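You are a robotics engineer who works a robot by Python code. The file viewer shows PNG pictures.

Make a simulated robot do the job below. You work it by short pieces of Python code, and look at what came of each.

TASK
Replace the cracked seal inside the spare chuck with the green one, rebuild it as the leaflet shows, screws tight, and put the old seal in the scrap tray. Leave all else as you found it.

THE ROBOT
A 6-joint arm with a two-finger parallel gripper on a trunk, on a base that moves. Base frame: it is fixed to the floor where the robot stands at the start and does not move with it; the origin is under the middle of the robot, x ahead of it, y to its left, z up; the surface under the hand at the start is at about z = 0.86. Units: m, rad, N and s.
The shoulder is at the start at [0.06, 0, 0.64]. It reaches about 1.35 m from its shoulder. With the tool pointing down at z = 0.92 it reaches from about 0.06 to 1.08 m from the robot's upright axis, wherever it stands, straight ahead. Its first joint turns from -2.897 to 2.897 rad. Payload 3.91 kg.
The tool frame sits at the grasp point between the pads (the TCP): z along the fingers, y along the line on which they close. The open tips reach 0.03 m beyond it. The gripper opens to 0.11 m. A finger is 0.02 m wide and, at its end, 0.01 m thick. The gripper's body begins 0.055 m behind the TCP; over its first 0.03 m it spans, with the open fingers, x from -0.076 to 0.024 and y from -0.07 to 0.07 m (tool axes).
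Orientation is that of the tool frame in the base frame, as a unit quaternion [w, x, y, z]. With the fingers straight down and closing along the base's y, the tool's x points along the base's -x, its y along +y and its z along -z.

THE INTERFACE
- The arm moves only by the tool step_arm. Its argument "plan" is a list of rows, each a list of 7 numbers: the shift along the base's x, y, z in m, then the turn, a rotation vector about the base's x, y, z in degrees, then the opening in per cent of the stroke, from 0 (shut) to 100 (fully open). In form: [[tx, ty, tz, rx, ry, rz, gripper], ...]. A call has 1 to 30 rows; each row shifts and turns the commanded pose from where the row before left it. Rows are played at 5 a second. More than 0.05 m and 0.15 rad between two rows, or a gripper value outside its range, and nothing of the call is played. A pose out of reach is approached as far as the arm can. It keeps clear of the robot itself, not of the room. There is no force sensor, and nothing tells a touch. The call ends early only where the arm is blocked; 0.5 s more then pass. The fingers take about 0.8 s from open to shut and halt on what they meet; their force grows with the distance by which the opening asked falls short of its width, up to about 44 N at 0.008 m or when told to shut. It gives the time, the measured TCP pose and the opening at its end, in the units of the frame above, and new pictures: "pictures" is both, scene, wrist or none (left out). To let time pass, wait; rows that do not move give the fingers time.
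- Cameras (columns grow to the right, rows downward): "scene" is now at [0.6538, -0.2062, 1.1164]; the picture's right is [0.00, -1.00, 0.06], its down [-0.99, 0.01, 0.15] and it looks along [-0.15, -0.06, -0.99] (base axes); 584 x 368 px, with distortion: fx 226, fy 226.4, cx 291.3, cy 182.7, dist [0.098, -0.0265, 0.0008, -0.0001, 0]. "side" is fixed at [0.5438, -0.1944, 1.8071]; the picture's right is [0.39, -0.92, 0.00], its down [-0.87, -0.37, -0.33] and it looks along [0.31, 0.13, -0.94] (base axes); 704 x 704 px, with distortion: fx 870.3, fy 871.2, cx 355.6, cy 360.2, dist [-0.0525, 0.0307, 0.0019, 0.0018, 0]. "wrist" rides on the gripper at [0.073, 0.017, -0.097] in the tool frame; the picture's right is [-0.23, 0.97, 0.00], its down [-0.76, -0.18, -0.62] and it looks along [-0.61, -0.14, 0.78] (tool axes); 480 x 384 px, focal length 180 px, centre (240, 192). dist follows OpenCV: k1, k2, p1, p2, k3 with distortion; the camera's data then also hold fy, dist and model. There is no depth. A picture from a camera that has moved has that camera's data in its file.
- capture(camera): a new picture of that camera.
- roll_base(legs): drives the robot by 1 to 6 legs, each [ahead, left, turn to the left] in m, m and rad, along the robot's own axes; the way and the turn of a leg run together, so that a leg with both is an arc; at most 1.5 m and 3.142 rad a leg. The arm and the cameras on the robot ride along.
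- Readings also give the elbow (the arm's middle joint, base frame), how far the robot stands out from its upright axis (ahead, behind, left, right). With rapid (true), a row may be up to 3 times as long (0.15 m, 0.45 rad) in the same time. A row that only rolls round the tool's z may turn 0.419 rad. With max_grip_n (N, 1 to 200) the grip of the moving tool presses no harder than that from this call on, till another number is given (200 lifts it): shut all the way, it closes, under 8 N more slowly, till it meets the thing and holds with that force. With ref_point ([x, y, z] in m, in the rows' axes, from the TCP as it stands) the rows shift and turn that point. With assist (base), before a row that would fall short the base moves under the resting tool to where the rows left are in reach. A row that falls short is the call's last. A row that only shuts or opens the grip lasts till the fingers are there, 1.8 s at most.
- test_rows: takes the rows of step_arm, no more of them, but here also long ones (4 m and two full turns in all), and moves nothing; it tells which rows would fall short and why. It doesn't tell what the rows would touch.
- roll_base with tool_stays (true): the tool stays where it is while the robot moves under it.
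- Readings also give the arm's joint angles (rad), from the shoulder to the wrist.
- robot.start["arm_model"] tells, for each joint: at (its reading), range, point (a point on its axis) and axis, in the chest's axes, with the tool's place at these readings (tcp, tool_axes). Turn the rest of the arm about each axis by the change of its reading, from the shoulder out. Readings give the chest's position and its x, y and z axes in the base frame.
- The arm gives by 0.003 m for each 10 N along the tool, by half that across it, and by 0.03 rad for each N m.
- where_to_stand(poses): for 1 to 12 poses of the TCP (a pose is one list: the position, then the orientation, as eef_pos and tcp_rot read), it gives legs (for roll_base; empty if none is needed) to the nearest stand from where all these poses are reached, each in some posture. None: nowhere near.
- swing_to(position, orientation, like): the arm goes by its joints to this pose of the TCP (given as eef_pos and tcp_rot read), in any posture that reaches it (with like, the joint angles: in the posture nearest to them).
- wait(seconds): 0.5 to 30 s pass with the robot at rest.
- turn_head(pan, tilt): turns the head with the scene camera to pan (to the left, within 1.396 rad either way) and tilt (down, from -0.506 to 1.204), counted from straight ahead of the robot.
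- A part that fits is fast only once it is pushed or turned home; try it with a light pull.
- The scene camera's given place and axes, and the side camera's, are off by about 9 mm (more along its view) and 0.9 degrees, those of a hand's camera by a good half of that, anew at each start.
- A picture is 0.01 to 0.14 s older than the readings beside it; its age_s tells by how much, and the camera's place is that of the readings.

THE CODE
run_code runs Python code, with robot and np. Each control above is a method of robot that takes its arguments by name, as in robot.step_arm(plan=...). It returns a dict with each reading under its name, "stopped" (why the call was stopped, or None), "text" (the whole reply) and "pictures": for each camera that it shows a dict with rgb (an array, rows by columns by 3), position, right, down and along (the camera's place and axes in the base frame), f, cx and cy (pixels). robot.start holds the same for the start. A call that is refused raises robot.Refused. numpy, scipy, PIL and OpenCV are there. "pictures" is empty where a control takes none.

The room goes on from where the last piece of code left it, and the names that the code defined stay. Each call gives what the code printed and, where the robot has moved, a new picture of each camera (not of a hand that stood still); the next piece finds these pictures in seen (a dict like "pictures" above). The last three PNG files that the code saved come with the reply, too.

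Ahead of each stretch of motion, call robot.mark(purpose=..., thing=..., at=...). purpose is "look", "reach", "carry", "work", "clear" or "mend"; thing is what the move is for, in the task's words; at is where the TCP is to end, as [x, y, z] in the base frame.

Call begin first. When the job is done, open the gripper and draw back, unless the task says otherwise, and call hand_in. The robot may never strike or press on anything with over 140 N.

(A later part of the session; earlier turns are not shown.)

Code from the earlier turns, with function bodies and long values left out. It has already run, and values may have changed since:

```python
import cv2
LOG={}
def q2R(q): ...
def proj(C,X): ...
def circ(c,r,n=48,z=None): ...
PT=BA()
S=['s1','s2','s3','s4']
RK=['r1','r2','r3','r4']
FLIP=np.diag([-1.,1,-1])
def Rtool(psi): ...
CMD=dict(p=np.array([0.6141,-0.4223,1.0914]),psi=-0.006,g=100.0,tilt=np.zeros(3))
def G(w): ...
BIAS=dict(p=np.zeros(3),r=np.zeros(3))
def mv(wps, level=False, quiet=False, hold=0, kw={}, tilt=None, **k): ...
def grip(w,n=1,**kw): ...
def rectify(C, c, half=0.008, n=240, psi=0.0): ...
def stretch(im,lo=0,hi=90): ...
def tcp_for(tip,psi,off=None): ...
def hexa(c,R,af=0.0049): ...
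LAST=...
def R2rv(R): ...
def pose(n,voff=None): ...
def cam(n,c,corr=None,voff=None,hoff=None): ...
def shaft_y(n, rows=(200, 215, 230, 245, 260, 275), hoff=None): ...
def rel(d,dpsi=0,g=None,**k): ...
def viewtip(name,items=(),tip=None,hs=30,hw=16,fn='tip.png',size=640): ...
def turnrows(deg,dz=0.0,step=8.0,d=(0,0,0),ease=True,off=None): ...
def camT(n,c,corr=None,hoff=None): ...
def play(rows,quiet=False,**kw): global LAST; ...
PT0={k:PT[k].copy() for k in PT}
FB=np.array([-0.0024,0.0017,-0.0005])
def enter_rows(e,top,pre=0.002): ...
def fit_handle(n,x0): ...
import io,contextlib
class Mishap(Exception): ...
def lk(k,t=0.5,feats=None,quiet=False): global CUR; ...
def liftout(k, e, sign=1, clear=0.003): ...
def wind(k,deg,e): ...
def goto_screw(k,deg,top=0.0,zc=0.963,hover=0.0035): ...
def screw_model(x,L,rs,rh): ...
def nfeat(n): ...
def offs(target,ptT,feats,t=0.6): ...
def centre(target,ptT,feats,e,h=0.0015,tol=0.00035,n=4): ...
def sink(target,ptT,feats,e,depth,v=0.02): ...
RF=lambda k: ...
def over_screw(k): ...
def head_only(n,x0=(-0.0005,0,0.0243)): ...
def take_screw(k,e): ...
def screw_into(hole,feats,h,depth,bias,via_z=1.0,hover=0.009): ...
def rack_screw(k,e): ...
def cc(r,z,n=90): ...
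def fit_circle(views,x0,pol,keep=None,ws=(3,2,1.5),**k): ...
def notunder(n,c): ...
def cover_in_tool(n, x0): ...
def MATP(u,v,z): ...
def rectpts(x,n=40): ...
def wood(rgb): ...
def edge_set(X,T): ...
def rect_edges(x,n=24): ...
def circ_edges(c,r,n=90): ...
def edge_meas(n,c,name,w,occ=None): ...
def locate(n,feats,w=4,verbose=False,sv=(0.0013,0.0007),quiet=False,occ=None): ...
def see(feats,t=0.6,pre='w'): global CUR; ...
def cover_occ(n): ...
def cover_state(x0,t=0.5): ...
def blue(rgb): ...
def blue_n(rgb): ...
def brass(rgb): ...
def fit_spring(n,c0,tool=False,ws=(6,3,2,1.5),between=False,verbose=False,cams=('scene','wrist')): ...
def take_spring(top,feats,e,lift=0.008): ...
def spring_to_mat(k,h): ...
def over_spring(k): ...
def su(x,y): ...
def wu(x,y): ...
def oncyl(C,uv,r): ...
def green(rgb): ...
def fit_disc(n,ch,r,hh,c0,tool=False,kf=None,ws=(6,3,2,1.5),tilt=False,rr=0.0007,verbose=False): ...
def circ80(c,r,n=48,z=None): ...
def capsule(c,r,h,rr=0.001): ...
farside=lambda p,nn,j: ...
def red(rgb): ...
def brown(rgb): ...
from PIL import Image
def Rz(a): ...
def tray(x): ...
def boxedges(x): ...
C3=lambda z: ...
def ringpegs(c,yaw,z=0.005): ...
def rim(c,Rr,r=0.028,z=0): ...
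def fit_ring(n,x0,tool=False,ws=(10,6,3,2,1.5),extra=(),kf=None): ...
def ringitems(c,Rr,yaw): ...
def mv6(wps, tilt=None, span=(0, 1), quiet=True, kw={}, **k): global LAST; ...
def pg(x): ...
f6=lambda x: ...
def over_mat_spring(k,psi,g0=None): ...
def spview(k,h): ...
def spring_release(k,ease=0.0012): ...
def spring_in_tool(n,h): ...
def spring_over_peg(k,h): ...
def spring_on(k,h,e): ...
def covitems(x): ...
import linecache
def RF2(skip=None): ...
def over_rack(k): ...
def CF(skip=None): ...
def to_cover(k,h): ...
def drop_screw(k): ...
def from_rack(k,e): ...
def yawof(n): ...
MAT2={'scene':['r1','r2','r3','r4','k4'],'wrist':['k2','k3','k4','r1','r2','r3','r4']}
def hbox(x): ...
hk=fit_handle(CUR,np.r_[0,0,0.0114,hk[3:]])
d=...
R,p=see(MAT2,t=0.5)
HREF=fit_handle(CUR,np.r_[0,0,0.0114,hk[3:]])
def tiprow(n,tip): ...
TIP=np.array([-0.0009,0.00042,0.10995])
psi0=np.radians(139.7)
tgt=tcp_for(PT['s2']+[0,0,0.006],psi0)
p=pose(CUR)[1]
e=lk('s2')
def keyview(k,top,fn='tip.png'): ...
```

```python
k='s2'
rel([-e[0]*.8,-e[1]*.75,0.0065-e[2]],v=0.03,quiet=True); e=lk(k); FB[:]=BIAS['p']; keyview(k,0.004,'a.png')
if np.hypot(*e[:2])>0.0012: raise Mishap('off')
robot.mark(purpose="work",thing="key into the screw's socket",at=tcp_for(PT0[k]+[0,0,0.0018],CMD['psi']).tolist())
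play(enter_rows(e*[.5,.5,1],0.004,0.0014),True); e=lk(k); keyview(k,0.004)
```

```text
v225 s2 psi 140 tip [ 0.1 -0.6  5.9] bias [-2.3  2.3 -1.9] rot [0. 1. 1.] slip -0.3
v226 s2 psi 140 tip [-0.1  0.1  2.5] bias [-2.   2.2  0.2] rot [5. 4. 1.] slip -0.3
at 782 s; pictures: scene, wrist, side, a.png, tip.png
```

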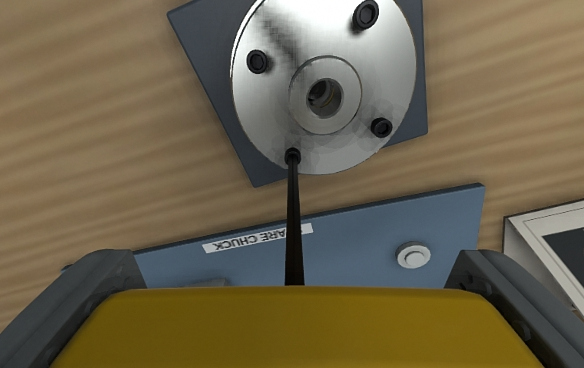

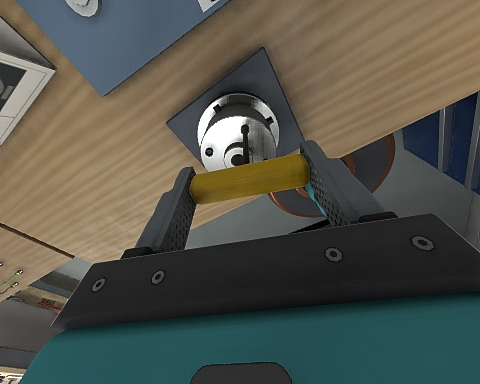

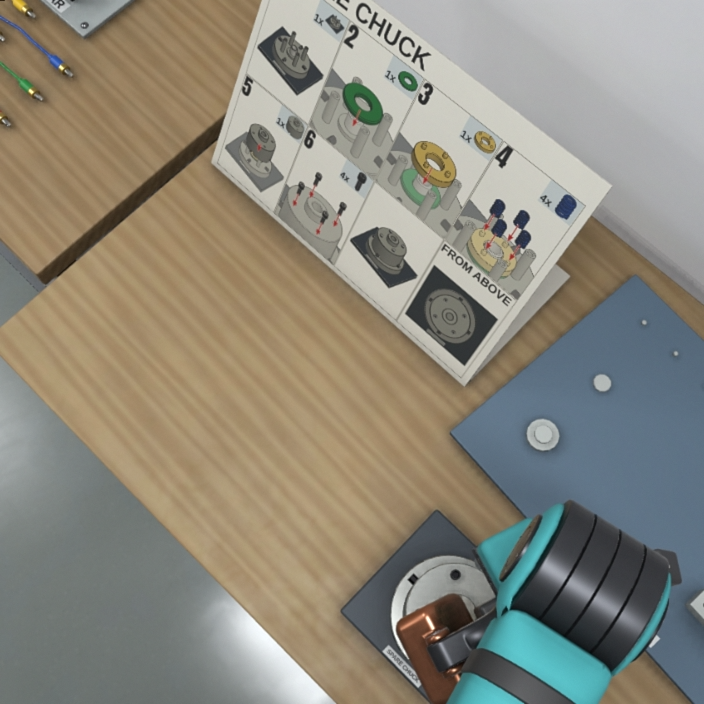

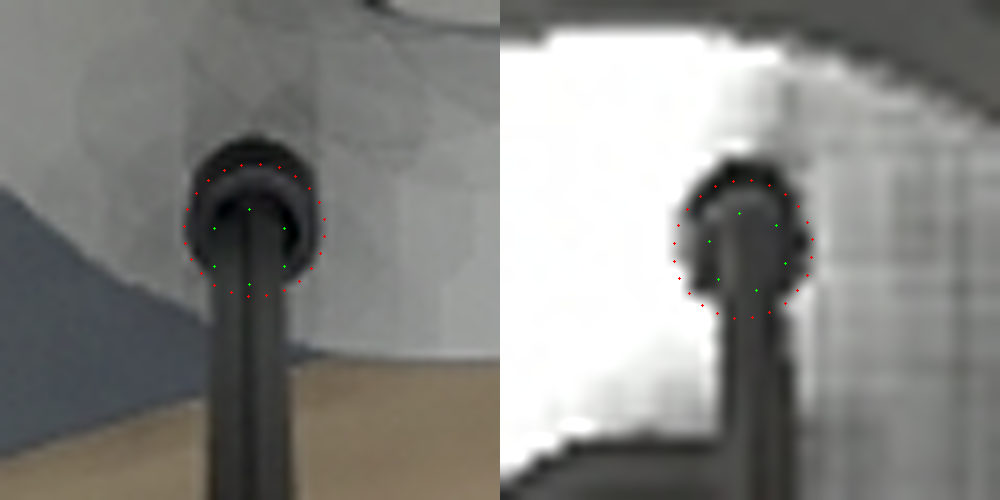

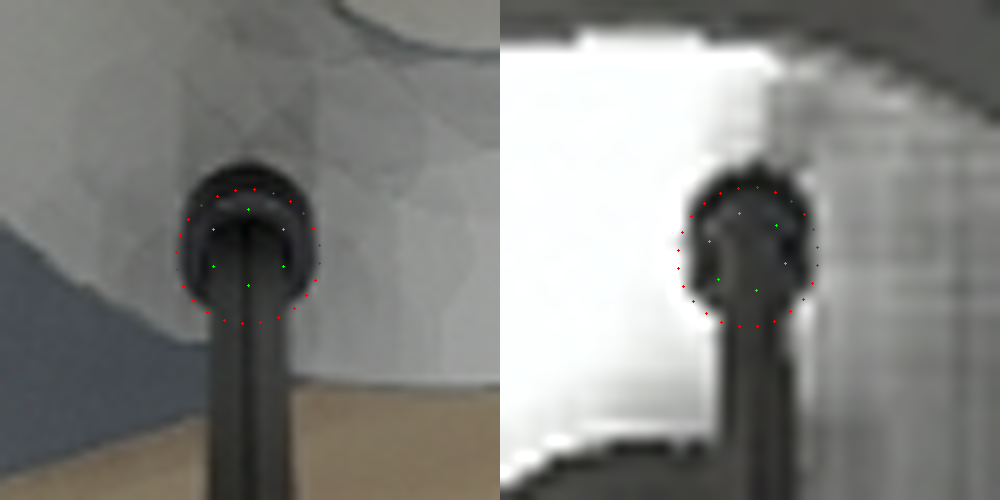

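```python
robot.mark(purpose="work",thing="tighten the first screw",at=tcp_for(PT0[k]+[0,0,0.001],np.radians(-162)).tolist())
play(turnrows(-122,dz=-0.0003,step=12),True,rapid=True); e=lk(k); keyview(k,0.0037,'a.png')
if e[2]>0.0024: raise Mishap('tip high')
play(turnrows(-180,dz=-0.0005,step=15),True,rapid=True); e=lk(k); keyview(k,0.0032)
```

```text
v227 s2 psi 18 tip [ 0.2 -0.2  2. ] bias [-1.8  2.1  0. ] rot [3. 3. 6.] slip -0.6
v228 s2 psi -162 tip [-0.3 -0.1  1.6] bias [-2.7  2.3  0.1] rot [ 3. -0.  7.] slip 0.2
at 789 s; pictures: scene, wrist, side, a.png, tip.png
```

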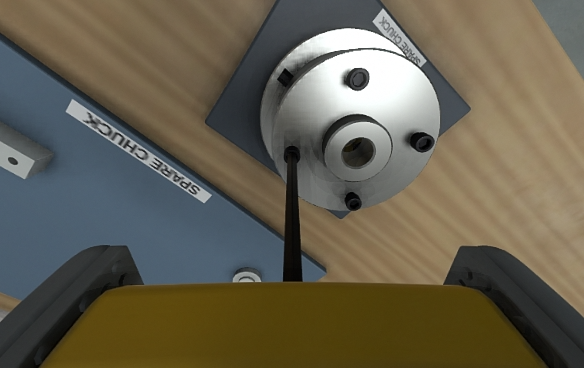

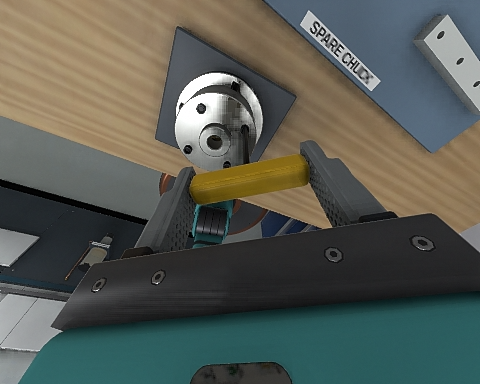

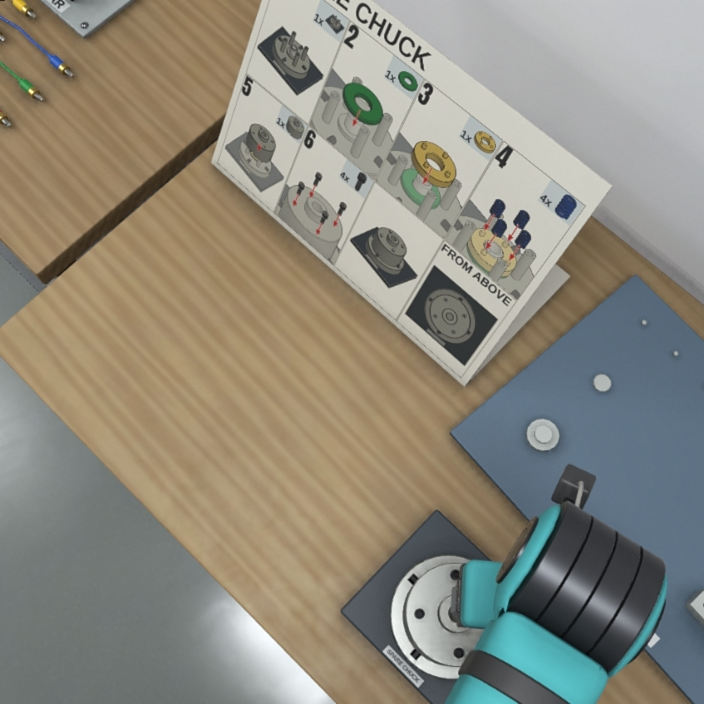

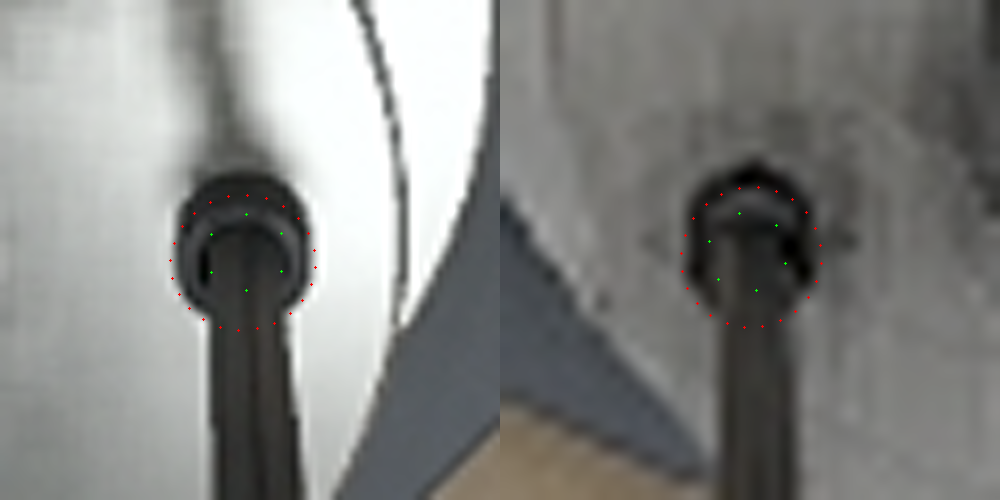

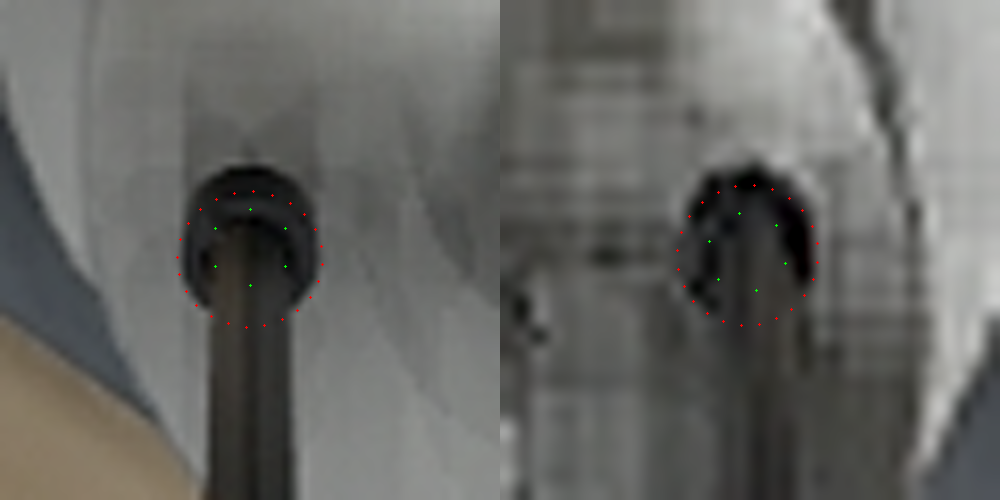

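```python
TIP=np.array([-0.0007,0.0004,0.1106]); HREF[2]-=0.0002
R,p=pose(CUR); e=p+R@TIP-PT0[k]; print(e)
def run_in(k,e,top,n):
    for i in range(n):
        robot.mark(purpose="work",thing="reset the key in the screw",at=tcp_for(PT0[k]+[0,0,top+0.003],CMD['psi']+np.radians(302)).tolist())
        e,_=liftout(k,e,sign=-1,clear=0.0028)
        e=wind(k,300,e)
        if np.hypot(e[0],e[1])>0.0015:
            rel([-e[0]*.8,-e[1]*.8,0],v=0.02,quiet=True); e=lk(k)
        exp=top-0.001*300/360
        robot.mark(purpose="work",thing="tighten screw",at=tcp_for(PT0[k]+[0,0,exp-0.0022],CMD['psi']-np.radians(302)).tolist())
        play(enter_rows(e*[.8,.8,1],top,0.0016)+turnrows(-302,dz=exp-top,step=15),True,rapid=True); e=lk(k); t=e[2]+0.00215
        print('   top %.2f expected %.2f'%(t*1000,exp*1000))
        if abs(t-exp)>0.00065: raise Mishap('unexpected height')
        top=exp; PT[k]=PT0[k]+[0,0,top]
    return e,top
top=0.004-0.001*300/360
e,top=run_in(k,e,top,3); keyview(k,top)
```

```text
[-9.40980208e-05  2.44875460e-05  9.24799724e-04]
v230 s2 psi 140 tip [0.6 1.  6. ] bias [-2.5  2.5 -1.8] rot [-0. -5.  6.] slip -0.1
v231 s2 psi -162 tip [-0.1  0.1  0. ] bias [-2.1  2.3 -0.3] rot [ 1.  0. -2.] slip -0.1
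   top 2.15 expected 2.33
v233 s2 psi 140 tip [ 0.1 -1.4  5.1] bias [-1.7  1.8 -1.8] rot [-4. -0.  5.] slip -0.1
v234 s2 psi -162 tip [-0.1  0.1 -0.8] bias [-2.3  1.9 -0.3] rot [-1. -4. -2.] slip -0.1
   top 1.40 expected 1.50
v236 s2 psi 140 tip [ 0.7 -0.8  6. ] bias [-1.4  2.  -1.1] rot [0. 2. 1.] slip -0.1
v237 s2 psi -162 tip [-0.1  0.1 -1.6] bias [-2.4  2.2  0.4] rot [ 1. -4.  2.] slip -0.1
   top 0.53 expected 0.67
at 826 s; pictures: scene, wrist, side, tip.png
```

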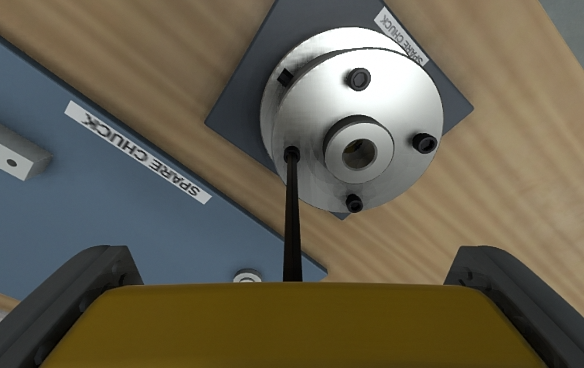

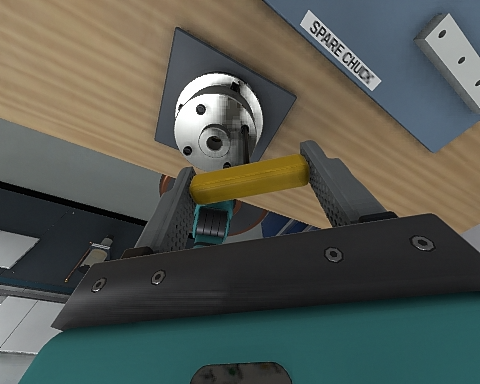

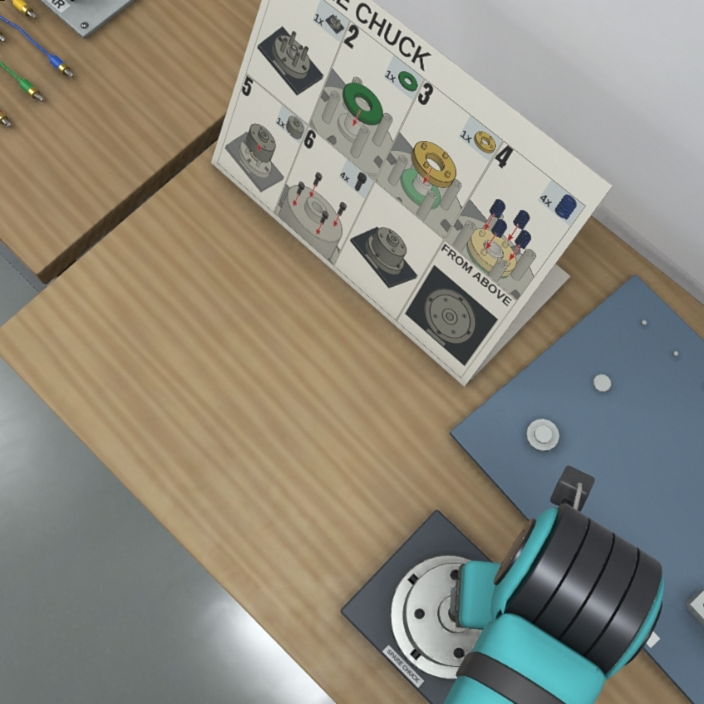

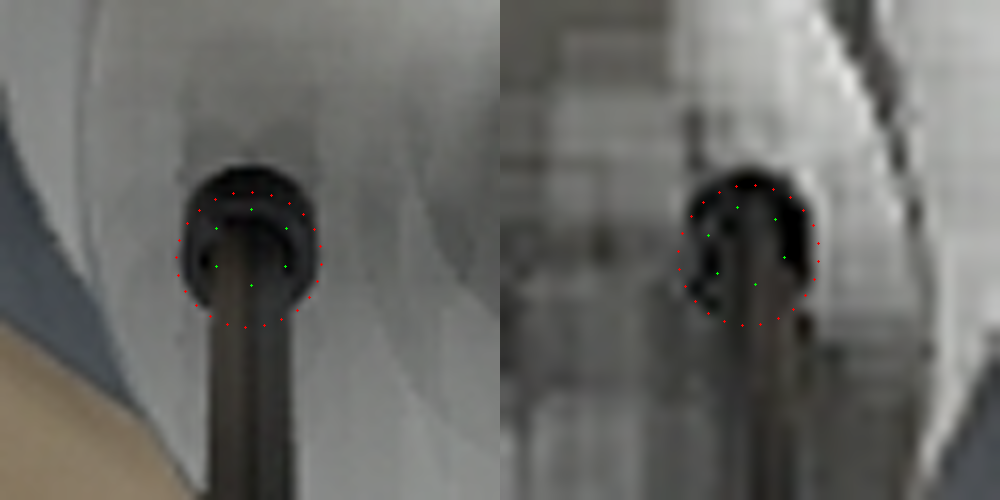

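```python
def lag():
    R=q2R(LAST['tcp_rot']); return R2rv(R@Rtool(CMD['psi']).T)*1000
robot.mark(purpose="work",thing="reset the key in the screw",at=tcp_for(PT0[k]+[0,0,top+0.003],CMD['psi']+np.radians(302)).tolist())
e,_=liftout(k,e,sign=-1,clear=0.0028); e=wind(k,300,e)
if np.hypot(e[0],e[1])>0.0015:
    rel([-e[0]*.8,-e[1]*.8,0],v=0.02,quiet=True); e=lk(k)
robot.mark(purpose="work",thing="tighten screw",at=tcp_for(PT0[k]+[0,0,-0.0022],np.radians(-100)).tolist())
play(enter_rows(e*[.8,.8,1],top,0.0022)+turnrows(-182,dz=-0.0005,step=14),True,rapid=True); e=lk(k); done=180; print(done,np.round(lag(),1))
while done<300 and lag()[2]<20:
    play(turnrows(-5,step=5,ease=False),True); done+=5; print(done,np.round(lag(),1),LAST['opening'],round(LAST['clock'],1))
e=lk(k); print(np.round(fit_handle(CUR,HREF)*1000,1),np.round(HREF*1000,1))
```

```text
v239 s2 psi 140 tip [-0.3 -1.8  3. ] bias [-2.5  1.7 -1.7] rot [-1.  4.  4.] slip -0.1
v240 s2 psi 140 tip [-0.3 -1.8  2.9] bias [-2.7  0.3 -1.8] rot [-1.  4.  4.] slip -0.1
v241 s2 psi -42 tip [-0.1 -0.1 -2.1] bias [-2.5  0.4  0.4] rot [-0.  7.  5.] slip 0.7
180 [-0.8  8.9  6.2]
185 [-1.3  7.1  9.2] 0.0793 838.4
190 [-8.1  6.2  1.6] 0.0793 839.2
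195 [-8.6  9.3  8.4] 0.0793 839.9
200 [-8.2  9.6  7.9] 0.0793 840.6
205 [-5.  10.5  6.9] 0.0793 841.4
210 [-10.9   5.5   7.7] 0.0793 842.1
215 [-3.1  2.5  9.3] 0.0793 842.9
220 [-7.1  0.9  5.7] 0.0793 843.6
225 [-9.9 -1.6  6.6] 0.0793 844.3
230 [-8.4  3.   9. ] 0.0793 845.2
235 [-4.   4.5  5.7] 0.0793 846.0
240 [-5.   6.2  9.3] 0.0793 846.7
245 [2.  4.  3.7] 0.0793 847.4
250 [-1.7  6.1  7.7] 0.0793 848.1
255 [-3.8  2.4  8.5] 0.0793 848.9
260 [-2.9  5.3  7.9] 0.0793 849.8
265 [ 3.6  6.3 16.5] 0.0793 850.5
270 [ 0.2  4.5 14.3] 0.0793 851.2
275 [-2.9  7.4 14.6] 0.0793 852.0
280 [ 0.6  4.4 20.9] 0.0793 852.7
v242 s2 psi -142 tip [-0.   0.2 -2.4] bias [-2.8  0.7  0.1] rot [-0.  6. 17.] slip -0.1
fit [-0.0003 -0.0001  0.0115  0.0044 -0.0035  0.0111] med res 0.16 n 238 [36, 200]
[-0.3 -0.1 11.5  4.4 -3.5 11.1] [-0.6 -0.2 11.6 -5.4 -4.5  3.6]
at 853 s; pictures: scene, wrist, side
```

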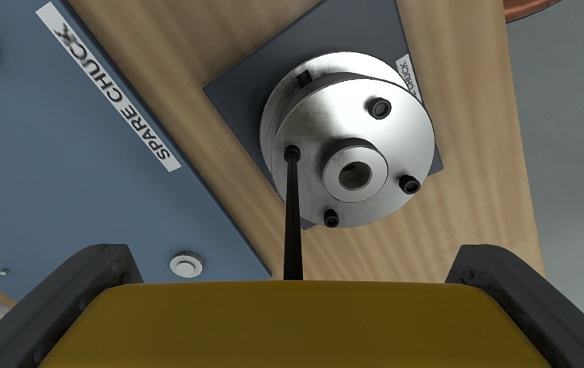

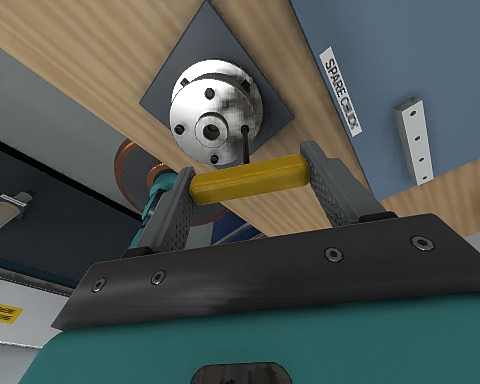

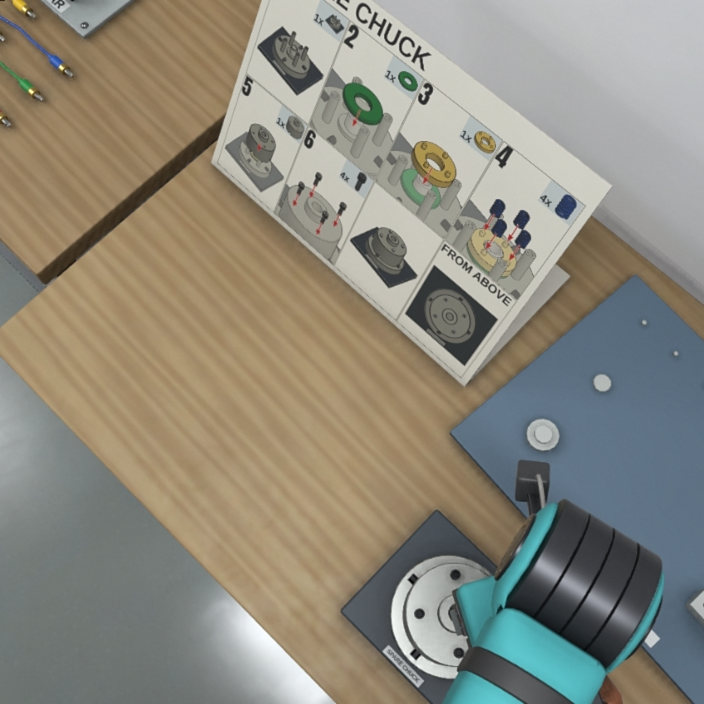

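```python
while np.degrees(CMD['psi'])>-176 and lag()[2]<36:
    play(turnrows(-4,step=5,ease=False),True); done+=4; print(done,np.round(lag(),1),LAST['opening'],round(LAST['clock'],1))
e=lk(k); print(np.round(fit_handle(CUR,HREF)*1000,1)); keyview(k,0)
```

```text
284 [ 0.2  6.3 16.8] 0.0793 854.1
288 [-4.   7.2 20.1] 0.0793 854.9
292 [ 0.2  8.2 23.9] 0.0793 855.7
296 [ 2.8  6.6 23.9] 0.0793 856.4
300 [-0.3  2.  24.7] 0.0793 857.2
304 [-0.2  2.  25.7] 0.0793 857.9
308 [-4.  -0.3 25.1] 0.0793 858.6
312 [-4.3  5.8 24.6] 0.0793 859.3
316 [-4.  -0.1 28.3] 0.0793 860.1
v243 s2 psi -178 tip [ 0.2  0.  -2.2] bias [-2.8  0.6  0.3] rot [-4.  1. 26.] slip -0.1
fit [-0.0004 -0.0001  0.0115 -0.0141 -0.0038  0.0085] med res 0.29 n 224 [31, 191]
[ -0.4  -0.1  11.5 -14.1  -3.8   8.5]
at 861 s; pictures: scene, wrist, side, tip.png
```

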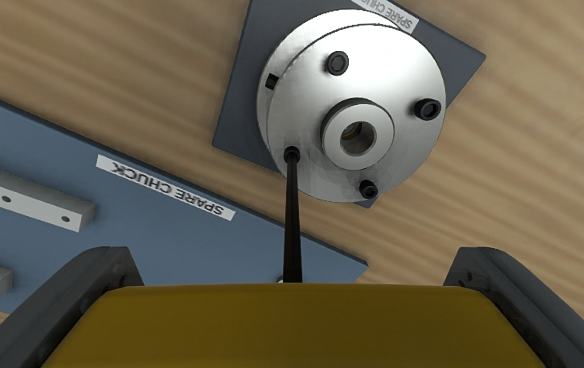

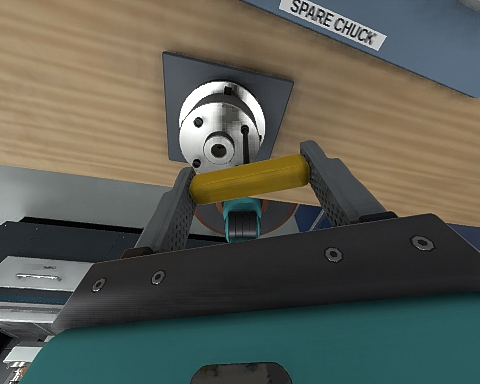

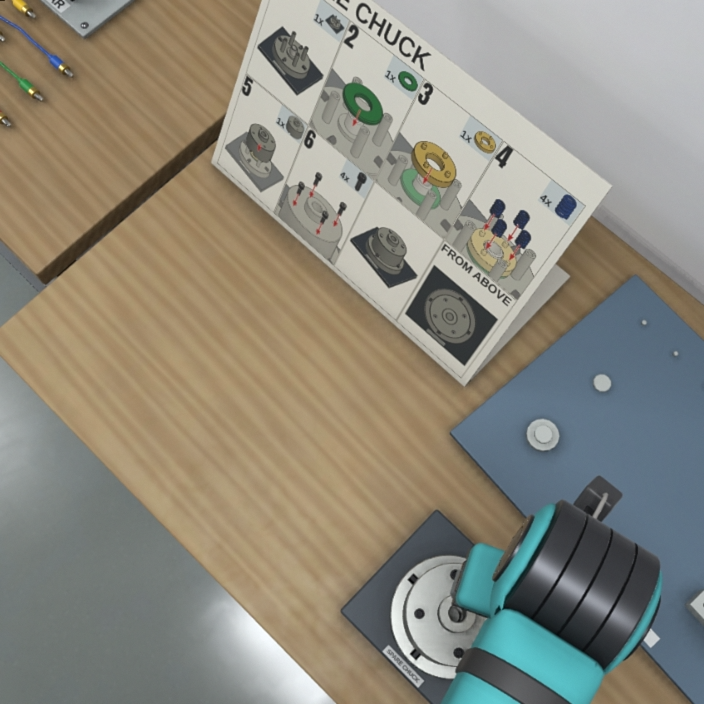

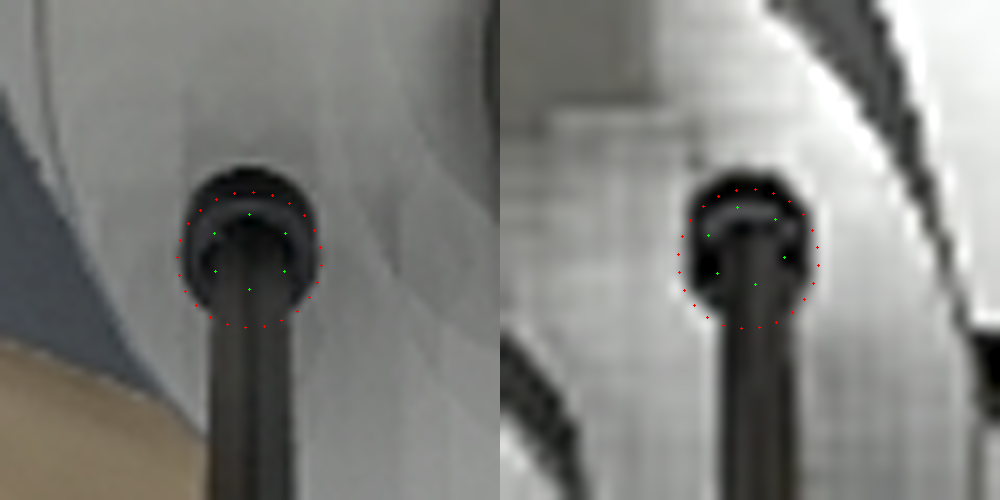

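```python
robot.mark(purpose="work",thing="reset the key in the screw",at=tcp_for(PT0[k]+[0,0,0.003],CMD['psi']+np.radians(123)).tolist())
play(turnrows(1.4,step=5,ease=False),True)
e,_=liftout(k,e,sign=-1,clear=0.0028); e=wind(k,120,e)
C=cam(CUR,'scene'); Image.fromarray(stretch(rectify(C,PT0[k],0.007,500,psi=CMD['psi']),0,110)).save('a.png')
robot.mark(purpose="work",thing="tighten screw",at=tcp_for(PT0[k]+[0,0,-0.0022],np.radians(-100)).tolist())
play(enter_rows(e*[.8,.8,1],0,0.0024),True); e=lk(k); print(np.round(lag(),1))
if e[2]>-0.0016: raise Mishap('not in')
done-=3.4
while done<400 and lag()[2]<42:
    play(turnrows(-5,step=5,ease=False),True); done+=5; print(round(done),np.round(lag(),1),LAST['opening'],round(LAST['clock'],1))
e=lk(k); print(np.round(fit_handle(CUR,HREF)*1000,1)); keyview(k,0)
```

```text
v245 s2 psi -55 tip [ 0.1 -0.5  3.3] bias [-2.1  1.9 -1.4] rot [1. 1. 0.] slip 0.4
v246 s2 psi -55 tip [-0.3  0.1 -2.3] bias [-2.2  2.7  0.9] rot [-4.  4.  1.] slip 0.7
[-2.6  3.6 -2.2]
318 [ 0.3  4.5 32.2] 0.0793 867.9
323 [ 3.2  5.1 36.1] 0.0793 868.6
328 [ 3.4  4.9 39. ] 0.0793 869.3
333 [ 2.1  6.  35.8] 0.0793 870.0
338 [ 2.6  3.1 41.9] 0.0793 870.7
343 [ 5.4  5.9 41.1] 0.0793 871.5
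348 [ 4.2  7.1 46.3] 0.0793 872.2
v247 s2 psi -90 tip [-0.2  0.3 -2.4] bias [-1.9  1.9  0.8] rot [ 4.  5. 42.] slip 0.3
fit [-0.0006 -0.0002  0.0119 -0.0042  0.0032  0.0044] med res 0.17 n 242 [40, 200]
[-0.6 -0.2 11.9 -4.2  3.2  4.4]
at 873 s; pictures: scene, wrist, side, a.png, tip.png
```

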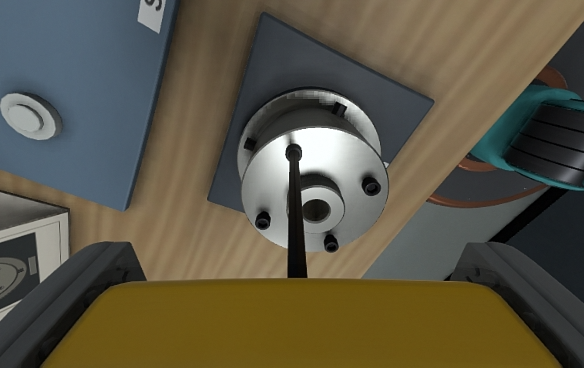

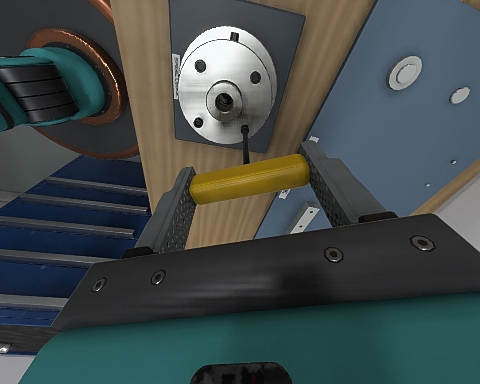

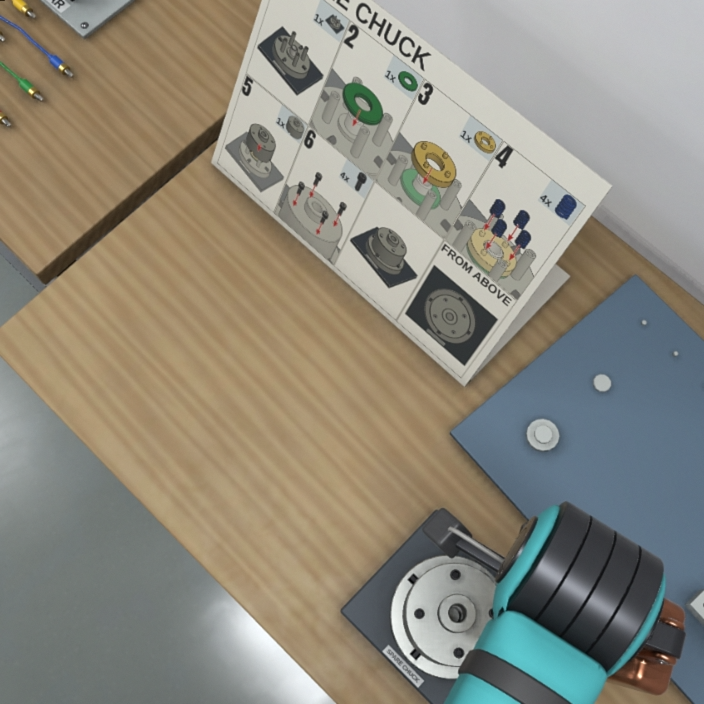

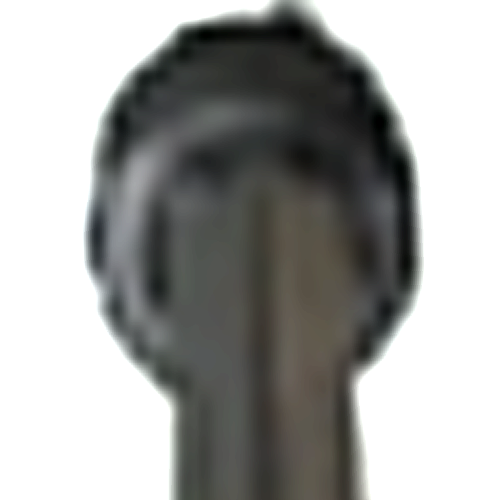

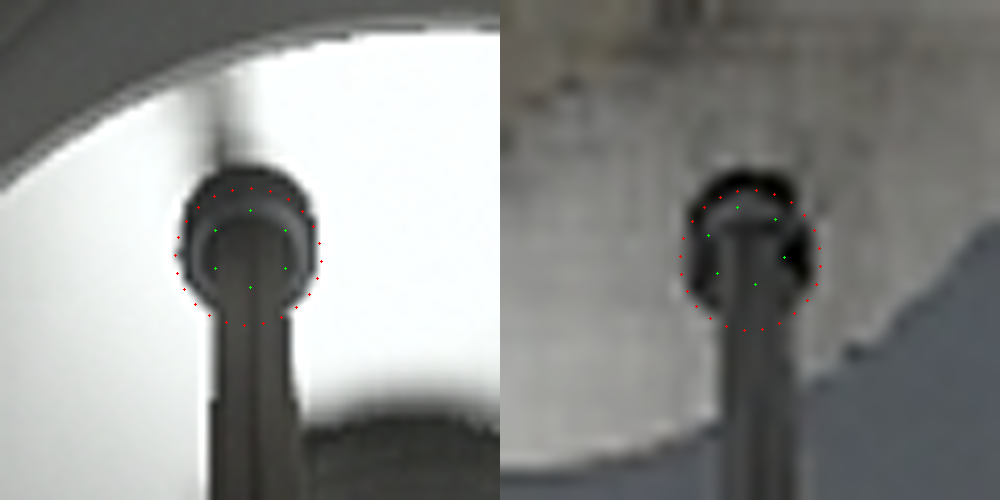

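```python
import re
rows=[]
for n in LOG:
    if re.fullmatch(r'a[3-9]|v\d+',n) and LOG[n]['open']>0.07 and not (n[0]=='v' and int(n[1:])>200):
        R,p=pose(n)
        with contextlib.redirect_stdout(io.StringIO()): hh=fit_handle(n,np.r_[0.0009,0,0.012 if (n[0]=='a' or int(n[1:])<29) else 0.0165,0,0,0])
        kk=min(S,key=lambda s:np.linalg.norm((p-PT0[s])[:2]))
        Rq=q2R(LOG[n]['quat']); yaw=np.degrees(np.arctan2(*(Rq@FLIP.T)[[1,0],0]))
        print(n,kk,'yaw %.2f'%yaw,'tcp z %.2f'%((p[2]-PT0[kk][2])*1000),'handle z %.1f rot %.0f'%(hh[2]*1000,hh[5]*1000))
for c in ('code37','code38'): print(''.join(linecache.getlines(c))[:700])
```

```text
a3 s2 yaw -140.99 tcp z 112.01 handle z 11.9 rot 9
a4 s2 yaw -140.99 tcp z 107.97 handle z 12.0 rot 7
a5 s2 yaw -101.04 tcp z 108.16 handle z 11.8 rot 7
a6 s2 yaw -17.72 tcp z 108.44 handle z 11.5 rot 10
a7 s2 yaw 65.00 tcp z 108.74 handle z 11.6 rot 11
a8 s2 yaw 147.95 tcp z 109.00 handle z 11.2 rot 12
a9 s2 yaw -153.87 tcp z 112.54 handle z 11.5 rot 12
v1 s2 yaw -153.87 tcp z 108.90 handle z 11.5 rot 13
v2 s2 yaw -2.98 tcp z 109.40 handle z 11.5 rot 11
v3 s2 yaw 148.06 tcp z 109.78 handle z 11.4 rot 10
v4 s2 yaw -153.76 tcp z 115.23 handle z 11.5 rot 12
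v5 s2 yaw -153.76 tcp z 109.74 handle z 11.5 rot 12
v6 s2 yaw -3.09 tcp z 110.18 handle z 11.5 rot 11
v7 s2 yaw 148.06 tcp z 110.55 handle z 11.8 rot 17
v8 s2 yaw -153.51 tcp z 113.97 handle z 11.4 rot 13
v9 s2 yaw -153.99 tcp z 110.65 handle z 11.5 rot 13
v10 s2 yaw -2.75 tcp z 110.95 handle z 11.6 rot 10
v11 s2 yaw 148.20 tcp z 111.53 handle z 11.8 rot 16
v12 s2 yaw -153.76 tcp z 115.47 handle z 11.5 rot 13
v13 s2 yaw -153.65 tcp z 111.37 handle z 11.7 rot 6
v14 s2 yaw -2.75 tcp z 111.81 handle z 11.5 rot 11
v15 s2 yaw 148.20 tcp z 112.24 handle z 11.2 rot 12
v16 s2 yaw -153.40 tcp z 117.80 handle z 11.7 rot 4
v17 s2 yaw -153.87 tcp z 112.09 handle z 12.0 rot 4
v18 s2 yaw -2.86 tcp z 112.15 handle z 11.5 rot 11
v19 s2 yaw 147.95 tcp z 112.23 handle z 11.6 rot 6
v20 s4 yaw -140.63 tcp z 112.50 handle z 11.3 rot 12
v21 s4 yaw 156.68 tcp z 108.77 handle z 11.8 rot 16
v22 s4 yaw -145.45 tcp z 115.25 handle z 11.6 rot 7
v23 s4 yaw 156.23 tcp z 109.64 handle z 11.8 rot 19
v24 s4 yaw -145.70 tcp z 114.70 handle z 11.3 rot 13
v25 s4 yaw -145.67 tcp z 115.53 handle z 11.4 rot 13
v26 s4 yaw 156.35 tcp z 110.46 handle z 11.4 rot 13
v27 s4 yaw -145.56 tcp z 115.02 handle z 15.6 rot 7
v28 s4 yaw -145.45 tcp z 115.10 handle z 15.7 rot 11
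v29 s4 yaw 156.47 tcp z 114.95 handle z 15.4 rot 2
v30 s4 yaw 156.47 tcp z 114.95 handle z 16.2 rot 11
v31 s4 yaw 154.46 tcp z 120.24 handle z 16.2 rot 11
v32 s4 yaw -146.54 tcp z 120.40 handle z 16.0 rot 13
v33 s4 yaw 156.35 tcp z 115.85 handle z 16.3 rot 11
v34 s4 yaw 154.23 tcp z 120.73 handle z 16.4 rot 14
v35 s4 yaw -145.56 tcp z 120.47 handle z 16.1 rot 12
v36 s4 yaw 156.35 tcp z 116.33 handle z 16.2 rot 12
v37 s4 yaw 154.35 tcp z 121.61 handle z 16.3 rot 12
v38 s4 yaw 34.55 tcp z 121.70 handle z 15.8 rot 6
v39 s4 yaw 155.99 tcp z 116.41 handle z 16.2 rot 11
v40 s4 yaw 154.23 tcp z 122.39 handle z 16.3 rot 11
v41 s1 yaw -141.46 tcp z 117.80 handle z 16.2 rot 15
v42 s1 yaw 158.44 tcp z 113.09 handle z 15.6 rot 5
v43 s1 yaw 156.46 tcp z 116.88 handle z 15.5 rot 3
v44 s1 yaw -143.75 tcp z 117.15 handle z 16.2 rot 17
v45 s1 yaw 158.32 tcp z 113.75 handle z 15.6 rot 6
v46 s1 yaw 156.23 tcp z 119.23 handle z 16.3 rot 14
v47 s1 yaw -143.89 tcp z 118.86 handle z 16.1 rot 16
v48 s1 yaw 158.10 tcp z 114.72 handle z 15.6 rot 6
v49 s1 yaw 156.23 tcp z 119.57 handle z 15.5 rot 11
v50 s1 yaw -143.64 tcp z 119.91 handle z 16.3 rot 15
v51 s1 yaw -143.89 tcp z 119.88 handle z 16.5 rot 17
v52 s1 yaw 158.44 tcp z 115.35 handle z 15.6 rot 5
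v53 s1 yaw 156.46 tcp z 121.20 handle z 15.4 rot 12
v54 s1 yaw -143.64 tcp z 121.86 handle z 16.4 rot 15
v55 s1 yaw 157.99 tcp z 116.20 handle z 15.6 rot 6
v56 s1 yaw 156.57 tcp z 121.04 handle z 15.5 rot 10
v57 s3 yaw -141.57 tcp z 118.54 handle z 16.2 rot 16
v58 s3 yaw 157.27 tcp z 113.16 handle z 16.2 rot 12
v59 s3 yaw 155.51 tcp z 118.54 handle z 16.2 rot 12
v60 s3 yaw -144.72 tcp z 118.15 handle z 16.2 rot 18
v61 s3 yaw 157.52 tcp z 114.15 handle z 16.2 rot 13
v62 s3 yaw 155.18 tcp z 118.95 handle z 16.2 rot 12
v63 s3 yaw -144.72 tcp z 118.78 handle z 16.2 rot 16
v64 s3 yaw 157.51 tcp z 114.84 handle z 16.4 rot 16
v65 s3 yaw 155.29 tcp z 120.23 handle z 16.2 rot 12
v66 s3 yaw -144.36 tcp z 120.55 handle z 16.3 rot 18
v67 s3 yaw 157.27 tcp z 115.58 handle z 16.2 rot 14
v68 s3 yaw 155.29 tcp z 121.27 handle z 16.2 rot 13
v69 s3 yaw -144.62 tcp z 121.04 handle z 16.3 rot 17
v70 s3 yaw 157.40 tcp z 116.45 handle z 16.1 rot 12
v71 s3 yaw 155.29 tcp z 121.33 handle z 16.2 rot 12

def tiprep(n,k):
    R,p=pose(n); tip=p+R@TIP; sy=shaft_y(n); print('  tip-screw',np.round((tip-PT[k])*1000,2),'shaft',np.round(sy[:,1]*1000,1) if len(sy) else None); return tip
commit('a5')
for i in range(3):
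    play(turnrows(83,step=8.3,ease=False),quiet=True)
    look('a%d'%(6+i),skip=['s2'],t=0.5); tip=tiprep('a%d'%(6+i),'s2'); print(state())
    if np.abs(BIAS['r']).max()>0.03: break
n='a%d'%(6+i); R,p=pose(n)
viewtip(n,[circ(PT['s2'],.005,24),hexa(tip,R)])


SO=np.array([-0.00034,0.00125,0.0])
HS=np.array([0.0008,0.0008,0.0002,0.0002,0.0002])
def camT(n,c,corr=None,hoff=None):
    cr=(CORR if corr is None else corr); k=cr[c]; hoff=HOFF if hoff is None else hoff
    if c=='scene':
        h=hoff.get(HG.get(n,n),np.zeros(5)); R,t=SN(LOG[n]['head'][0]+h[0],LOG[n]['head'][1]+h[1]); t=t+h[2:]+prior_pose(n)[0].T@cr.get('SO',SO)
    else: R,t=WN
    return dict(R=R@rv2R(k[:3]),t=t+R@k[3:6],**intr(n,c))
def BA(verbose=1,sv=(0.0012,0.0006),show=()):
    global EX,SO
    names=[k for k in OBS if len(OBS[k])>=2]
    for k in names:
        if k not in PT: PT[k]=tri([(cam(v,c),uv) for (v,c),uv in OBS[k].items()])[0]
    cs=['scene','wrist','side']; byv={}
at 873 s; pictures: none, as the robot has not moved
```

```python
am=robot.start['arm_model']; print(am['joints'][-1] if isinstance(am,dict) and 'joints' in am else str(am)[-700:])
for n in ('v243','v239','v57','v58','v41','v42','v20','v21'): print(n,LOG[n]['joints'][-1])
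robot.mark(purpose="clear",thing="key out of the tight screw",at=tcp_for(PT0[k]+[0,0,0.003],CMD['psi']).tolist())
play(turnrows(2.0,step=5,ease=False),True)
e,_=liftout(k,e,sign=-1,clear=0.0028); PT[k]=PT0[k].copy()
k='s4'; e=goto_screw(k,139.8,top=0.004,zc=0.962,hover=0.003); FB[:]=BIAS['p']; keyview(k,0.004)
```

```text
range': [[-2.86234, 2.86234], [-1.46608, 2.05949], [0.0, 0.0], [0.03491, 2.56563], [-2.86234, 2.86234], [-2.00713, 2.00713], [-3.00197, 3.00197]], 'point': [[-0.0012, 0.0003, -0.1493], [-0.0016, 0.0004, 0.0007], [-0.0178, 0.0068, 0.1777], [-0.0128, 0.0047, 0.5951], [0.1481, -0.0599, 0.6475], [0.4932, -0.1984, 0.6607], [0.4935, -0.1984, 0.5907]], 'axis': [[0.0024, -0.0006, -1.0], [0.3724, 0.9281, 0.0004], [0.0, 0.0, 0.0], [0.3724, 0.9281, 0.0004], [0.9275, -0.3721, 0.0353], [0.3724, 0.9281, 0.0006], [0.004, -0.001, -1.0]], 'slides': [False, False, False, False, False, False, False], 'tcp': [0.494, -0.1986, 0.4557], 'tool_axes': [[-1.0, 0.0, -0.004], [0.0, 1.0, -0.001], [0.004, -0.001, -1.0]]}
v243 2.925
v239 -2.611
v57 2.325
v58 -2.885
v41 2.395
v42 -2.836
v20 2.41
v21 -2.775
v249 s4 psi 140 tip [1.  0.6 7.4] bias [-2.2  1.9 -1.2] rot [3. 3. 2.] slip 0.2
at 879 s; pictures: scene, wrist, side, tip.png
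```

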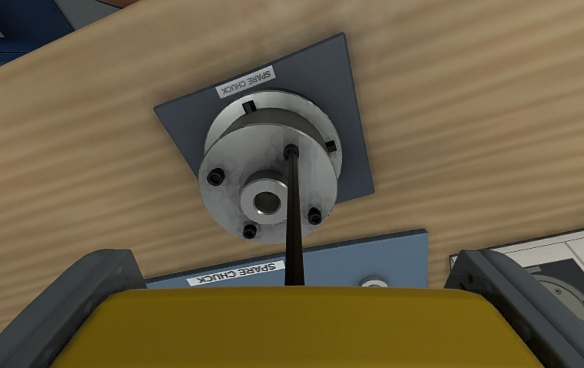

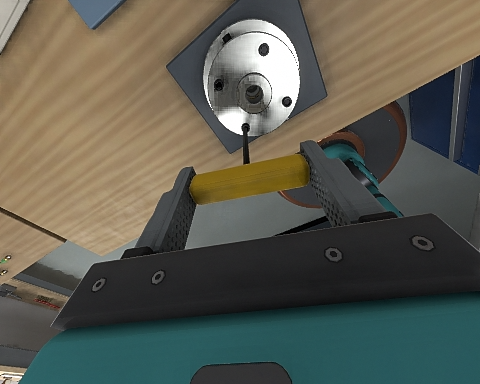

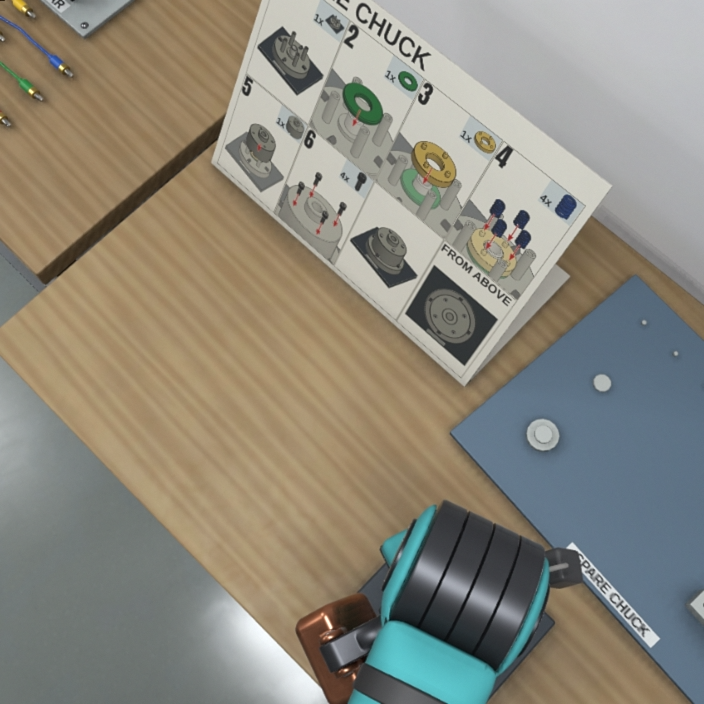

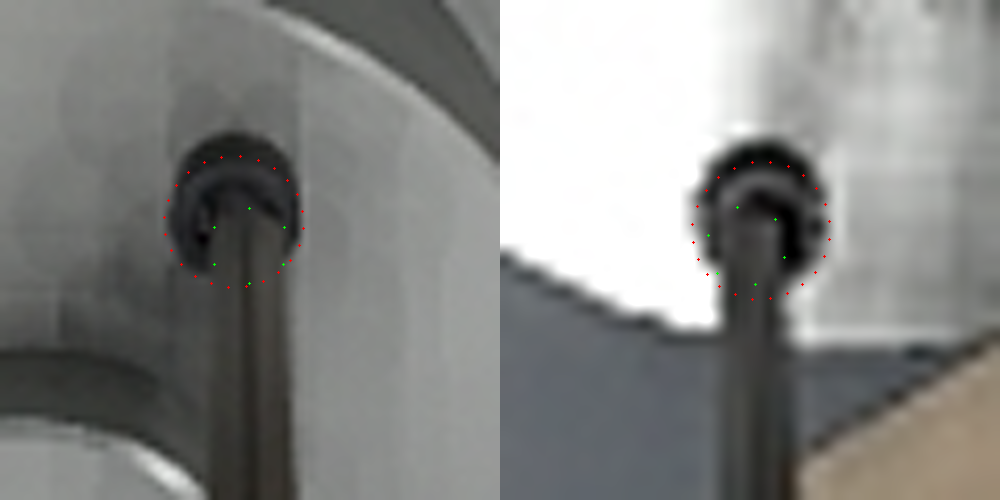

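```python
def start_screw(k,e):
    if np.hypot(*e[:2])>0.0013:
        rel([-e[0]*.8,-e[1]*.75,0.006-e[2]],v=0.03,quiet=True); e=lk(k)
    robot.mark(purpose="work",thing="key into the screw's socket",at=tcp_for(PT0[k]+[0,0,0.0018],CMD['psi']).tolist())
    play(enter_rows(e*[.75,.75,1],0.004,0.0016),True); e=lk(k)
    if e[2]>0.0025: raise Mishap('key not in')
    robot.mark(purpose="work",thing="tighten screw",at=tcp_for(PT0[k]+[0,0,0.001],CMD['psi']-np.radians(302)).tolist())
    z0=e[2]; play(turnrows(-302,dz=-0.0008,step=15),True,rapid=True); e=lk(k); print('   sank %.2f'%((z0-e[2])*1000))
    if z0-e[2]<0.0004: raise Mishap('not advancing')
    top=0.004-0.001*300/360; PT[k]=PT0[k]+[0,0,top]
    return e,top
e,top=start_screw(k,e)
e,top=run_in(k,e,top,3); keyview(k,top)
```

```text
v250 s4 psi 140 tip [ 0.3 -0.   1.5] bias [-2.3  2.2  0.1] rot [-1.  2.  2.] slip -0.4
v251 s4 psi -162 tip [0.4 0.2 0.7] bias [-2.2  2.4  0.1] rot [-1.  2.  7.] slip -0.2
   sank 0.79
v253 s4 psi 140 tip [-0.1  1.1  5.4] bias [-2.3  2.7 -1.5] rot [2. 2. 2.] slip -0.2
v254 s4 psi -162 tip [ 0.3  0.2 -0.1] bias [-1.6  2.3 -0.1] rot [5. 4. 4.] slip -0.4
   top 2.05 expected 2.33
v256 s4 psi 140 tip [ 0.4 -0.4  4.9] bias [-1.8  2.7 -1.1] rot [1. 4. 4.] slip -0.5
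v257 s4 psi -162 tip [ 0.3  0.2 -1. ] bias [-1.8  3.1  0.2] rot [-0.  3.  7.] slip -0.0
   top 1.16 expected 1.50
v259 s4 psi 140 tip [ 0.9 -1.6  3.1] bias [-2.2  1.9 -1.3] rot [-1.  2.  1.] slip -0.4
v260 s4 psi 140 tip [ 0.4 -0.4  2.8] bias [-2.   1.9 -1.6] rot [-1.  2.  0.] slip -0.4
v261 s4 psi -162 tip [ 0.3  0.2 -1.8] bias [-2.   1.7 -0.2] rot [3. 0. 3.] slip -0.1
   top 0.36 expected 0.67
at 924 s; pictures: scene, wrist, side, tip.png
```

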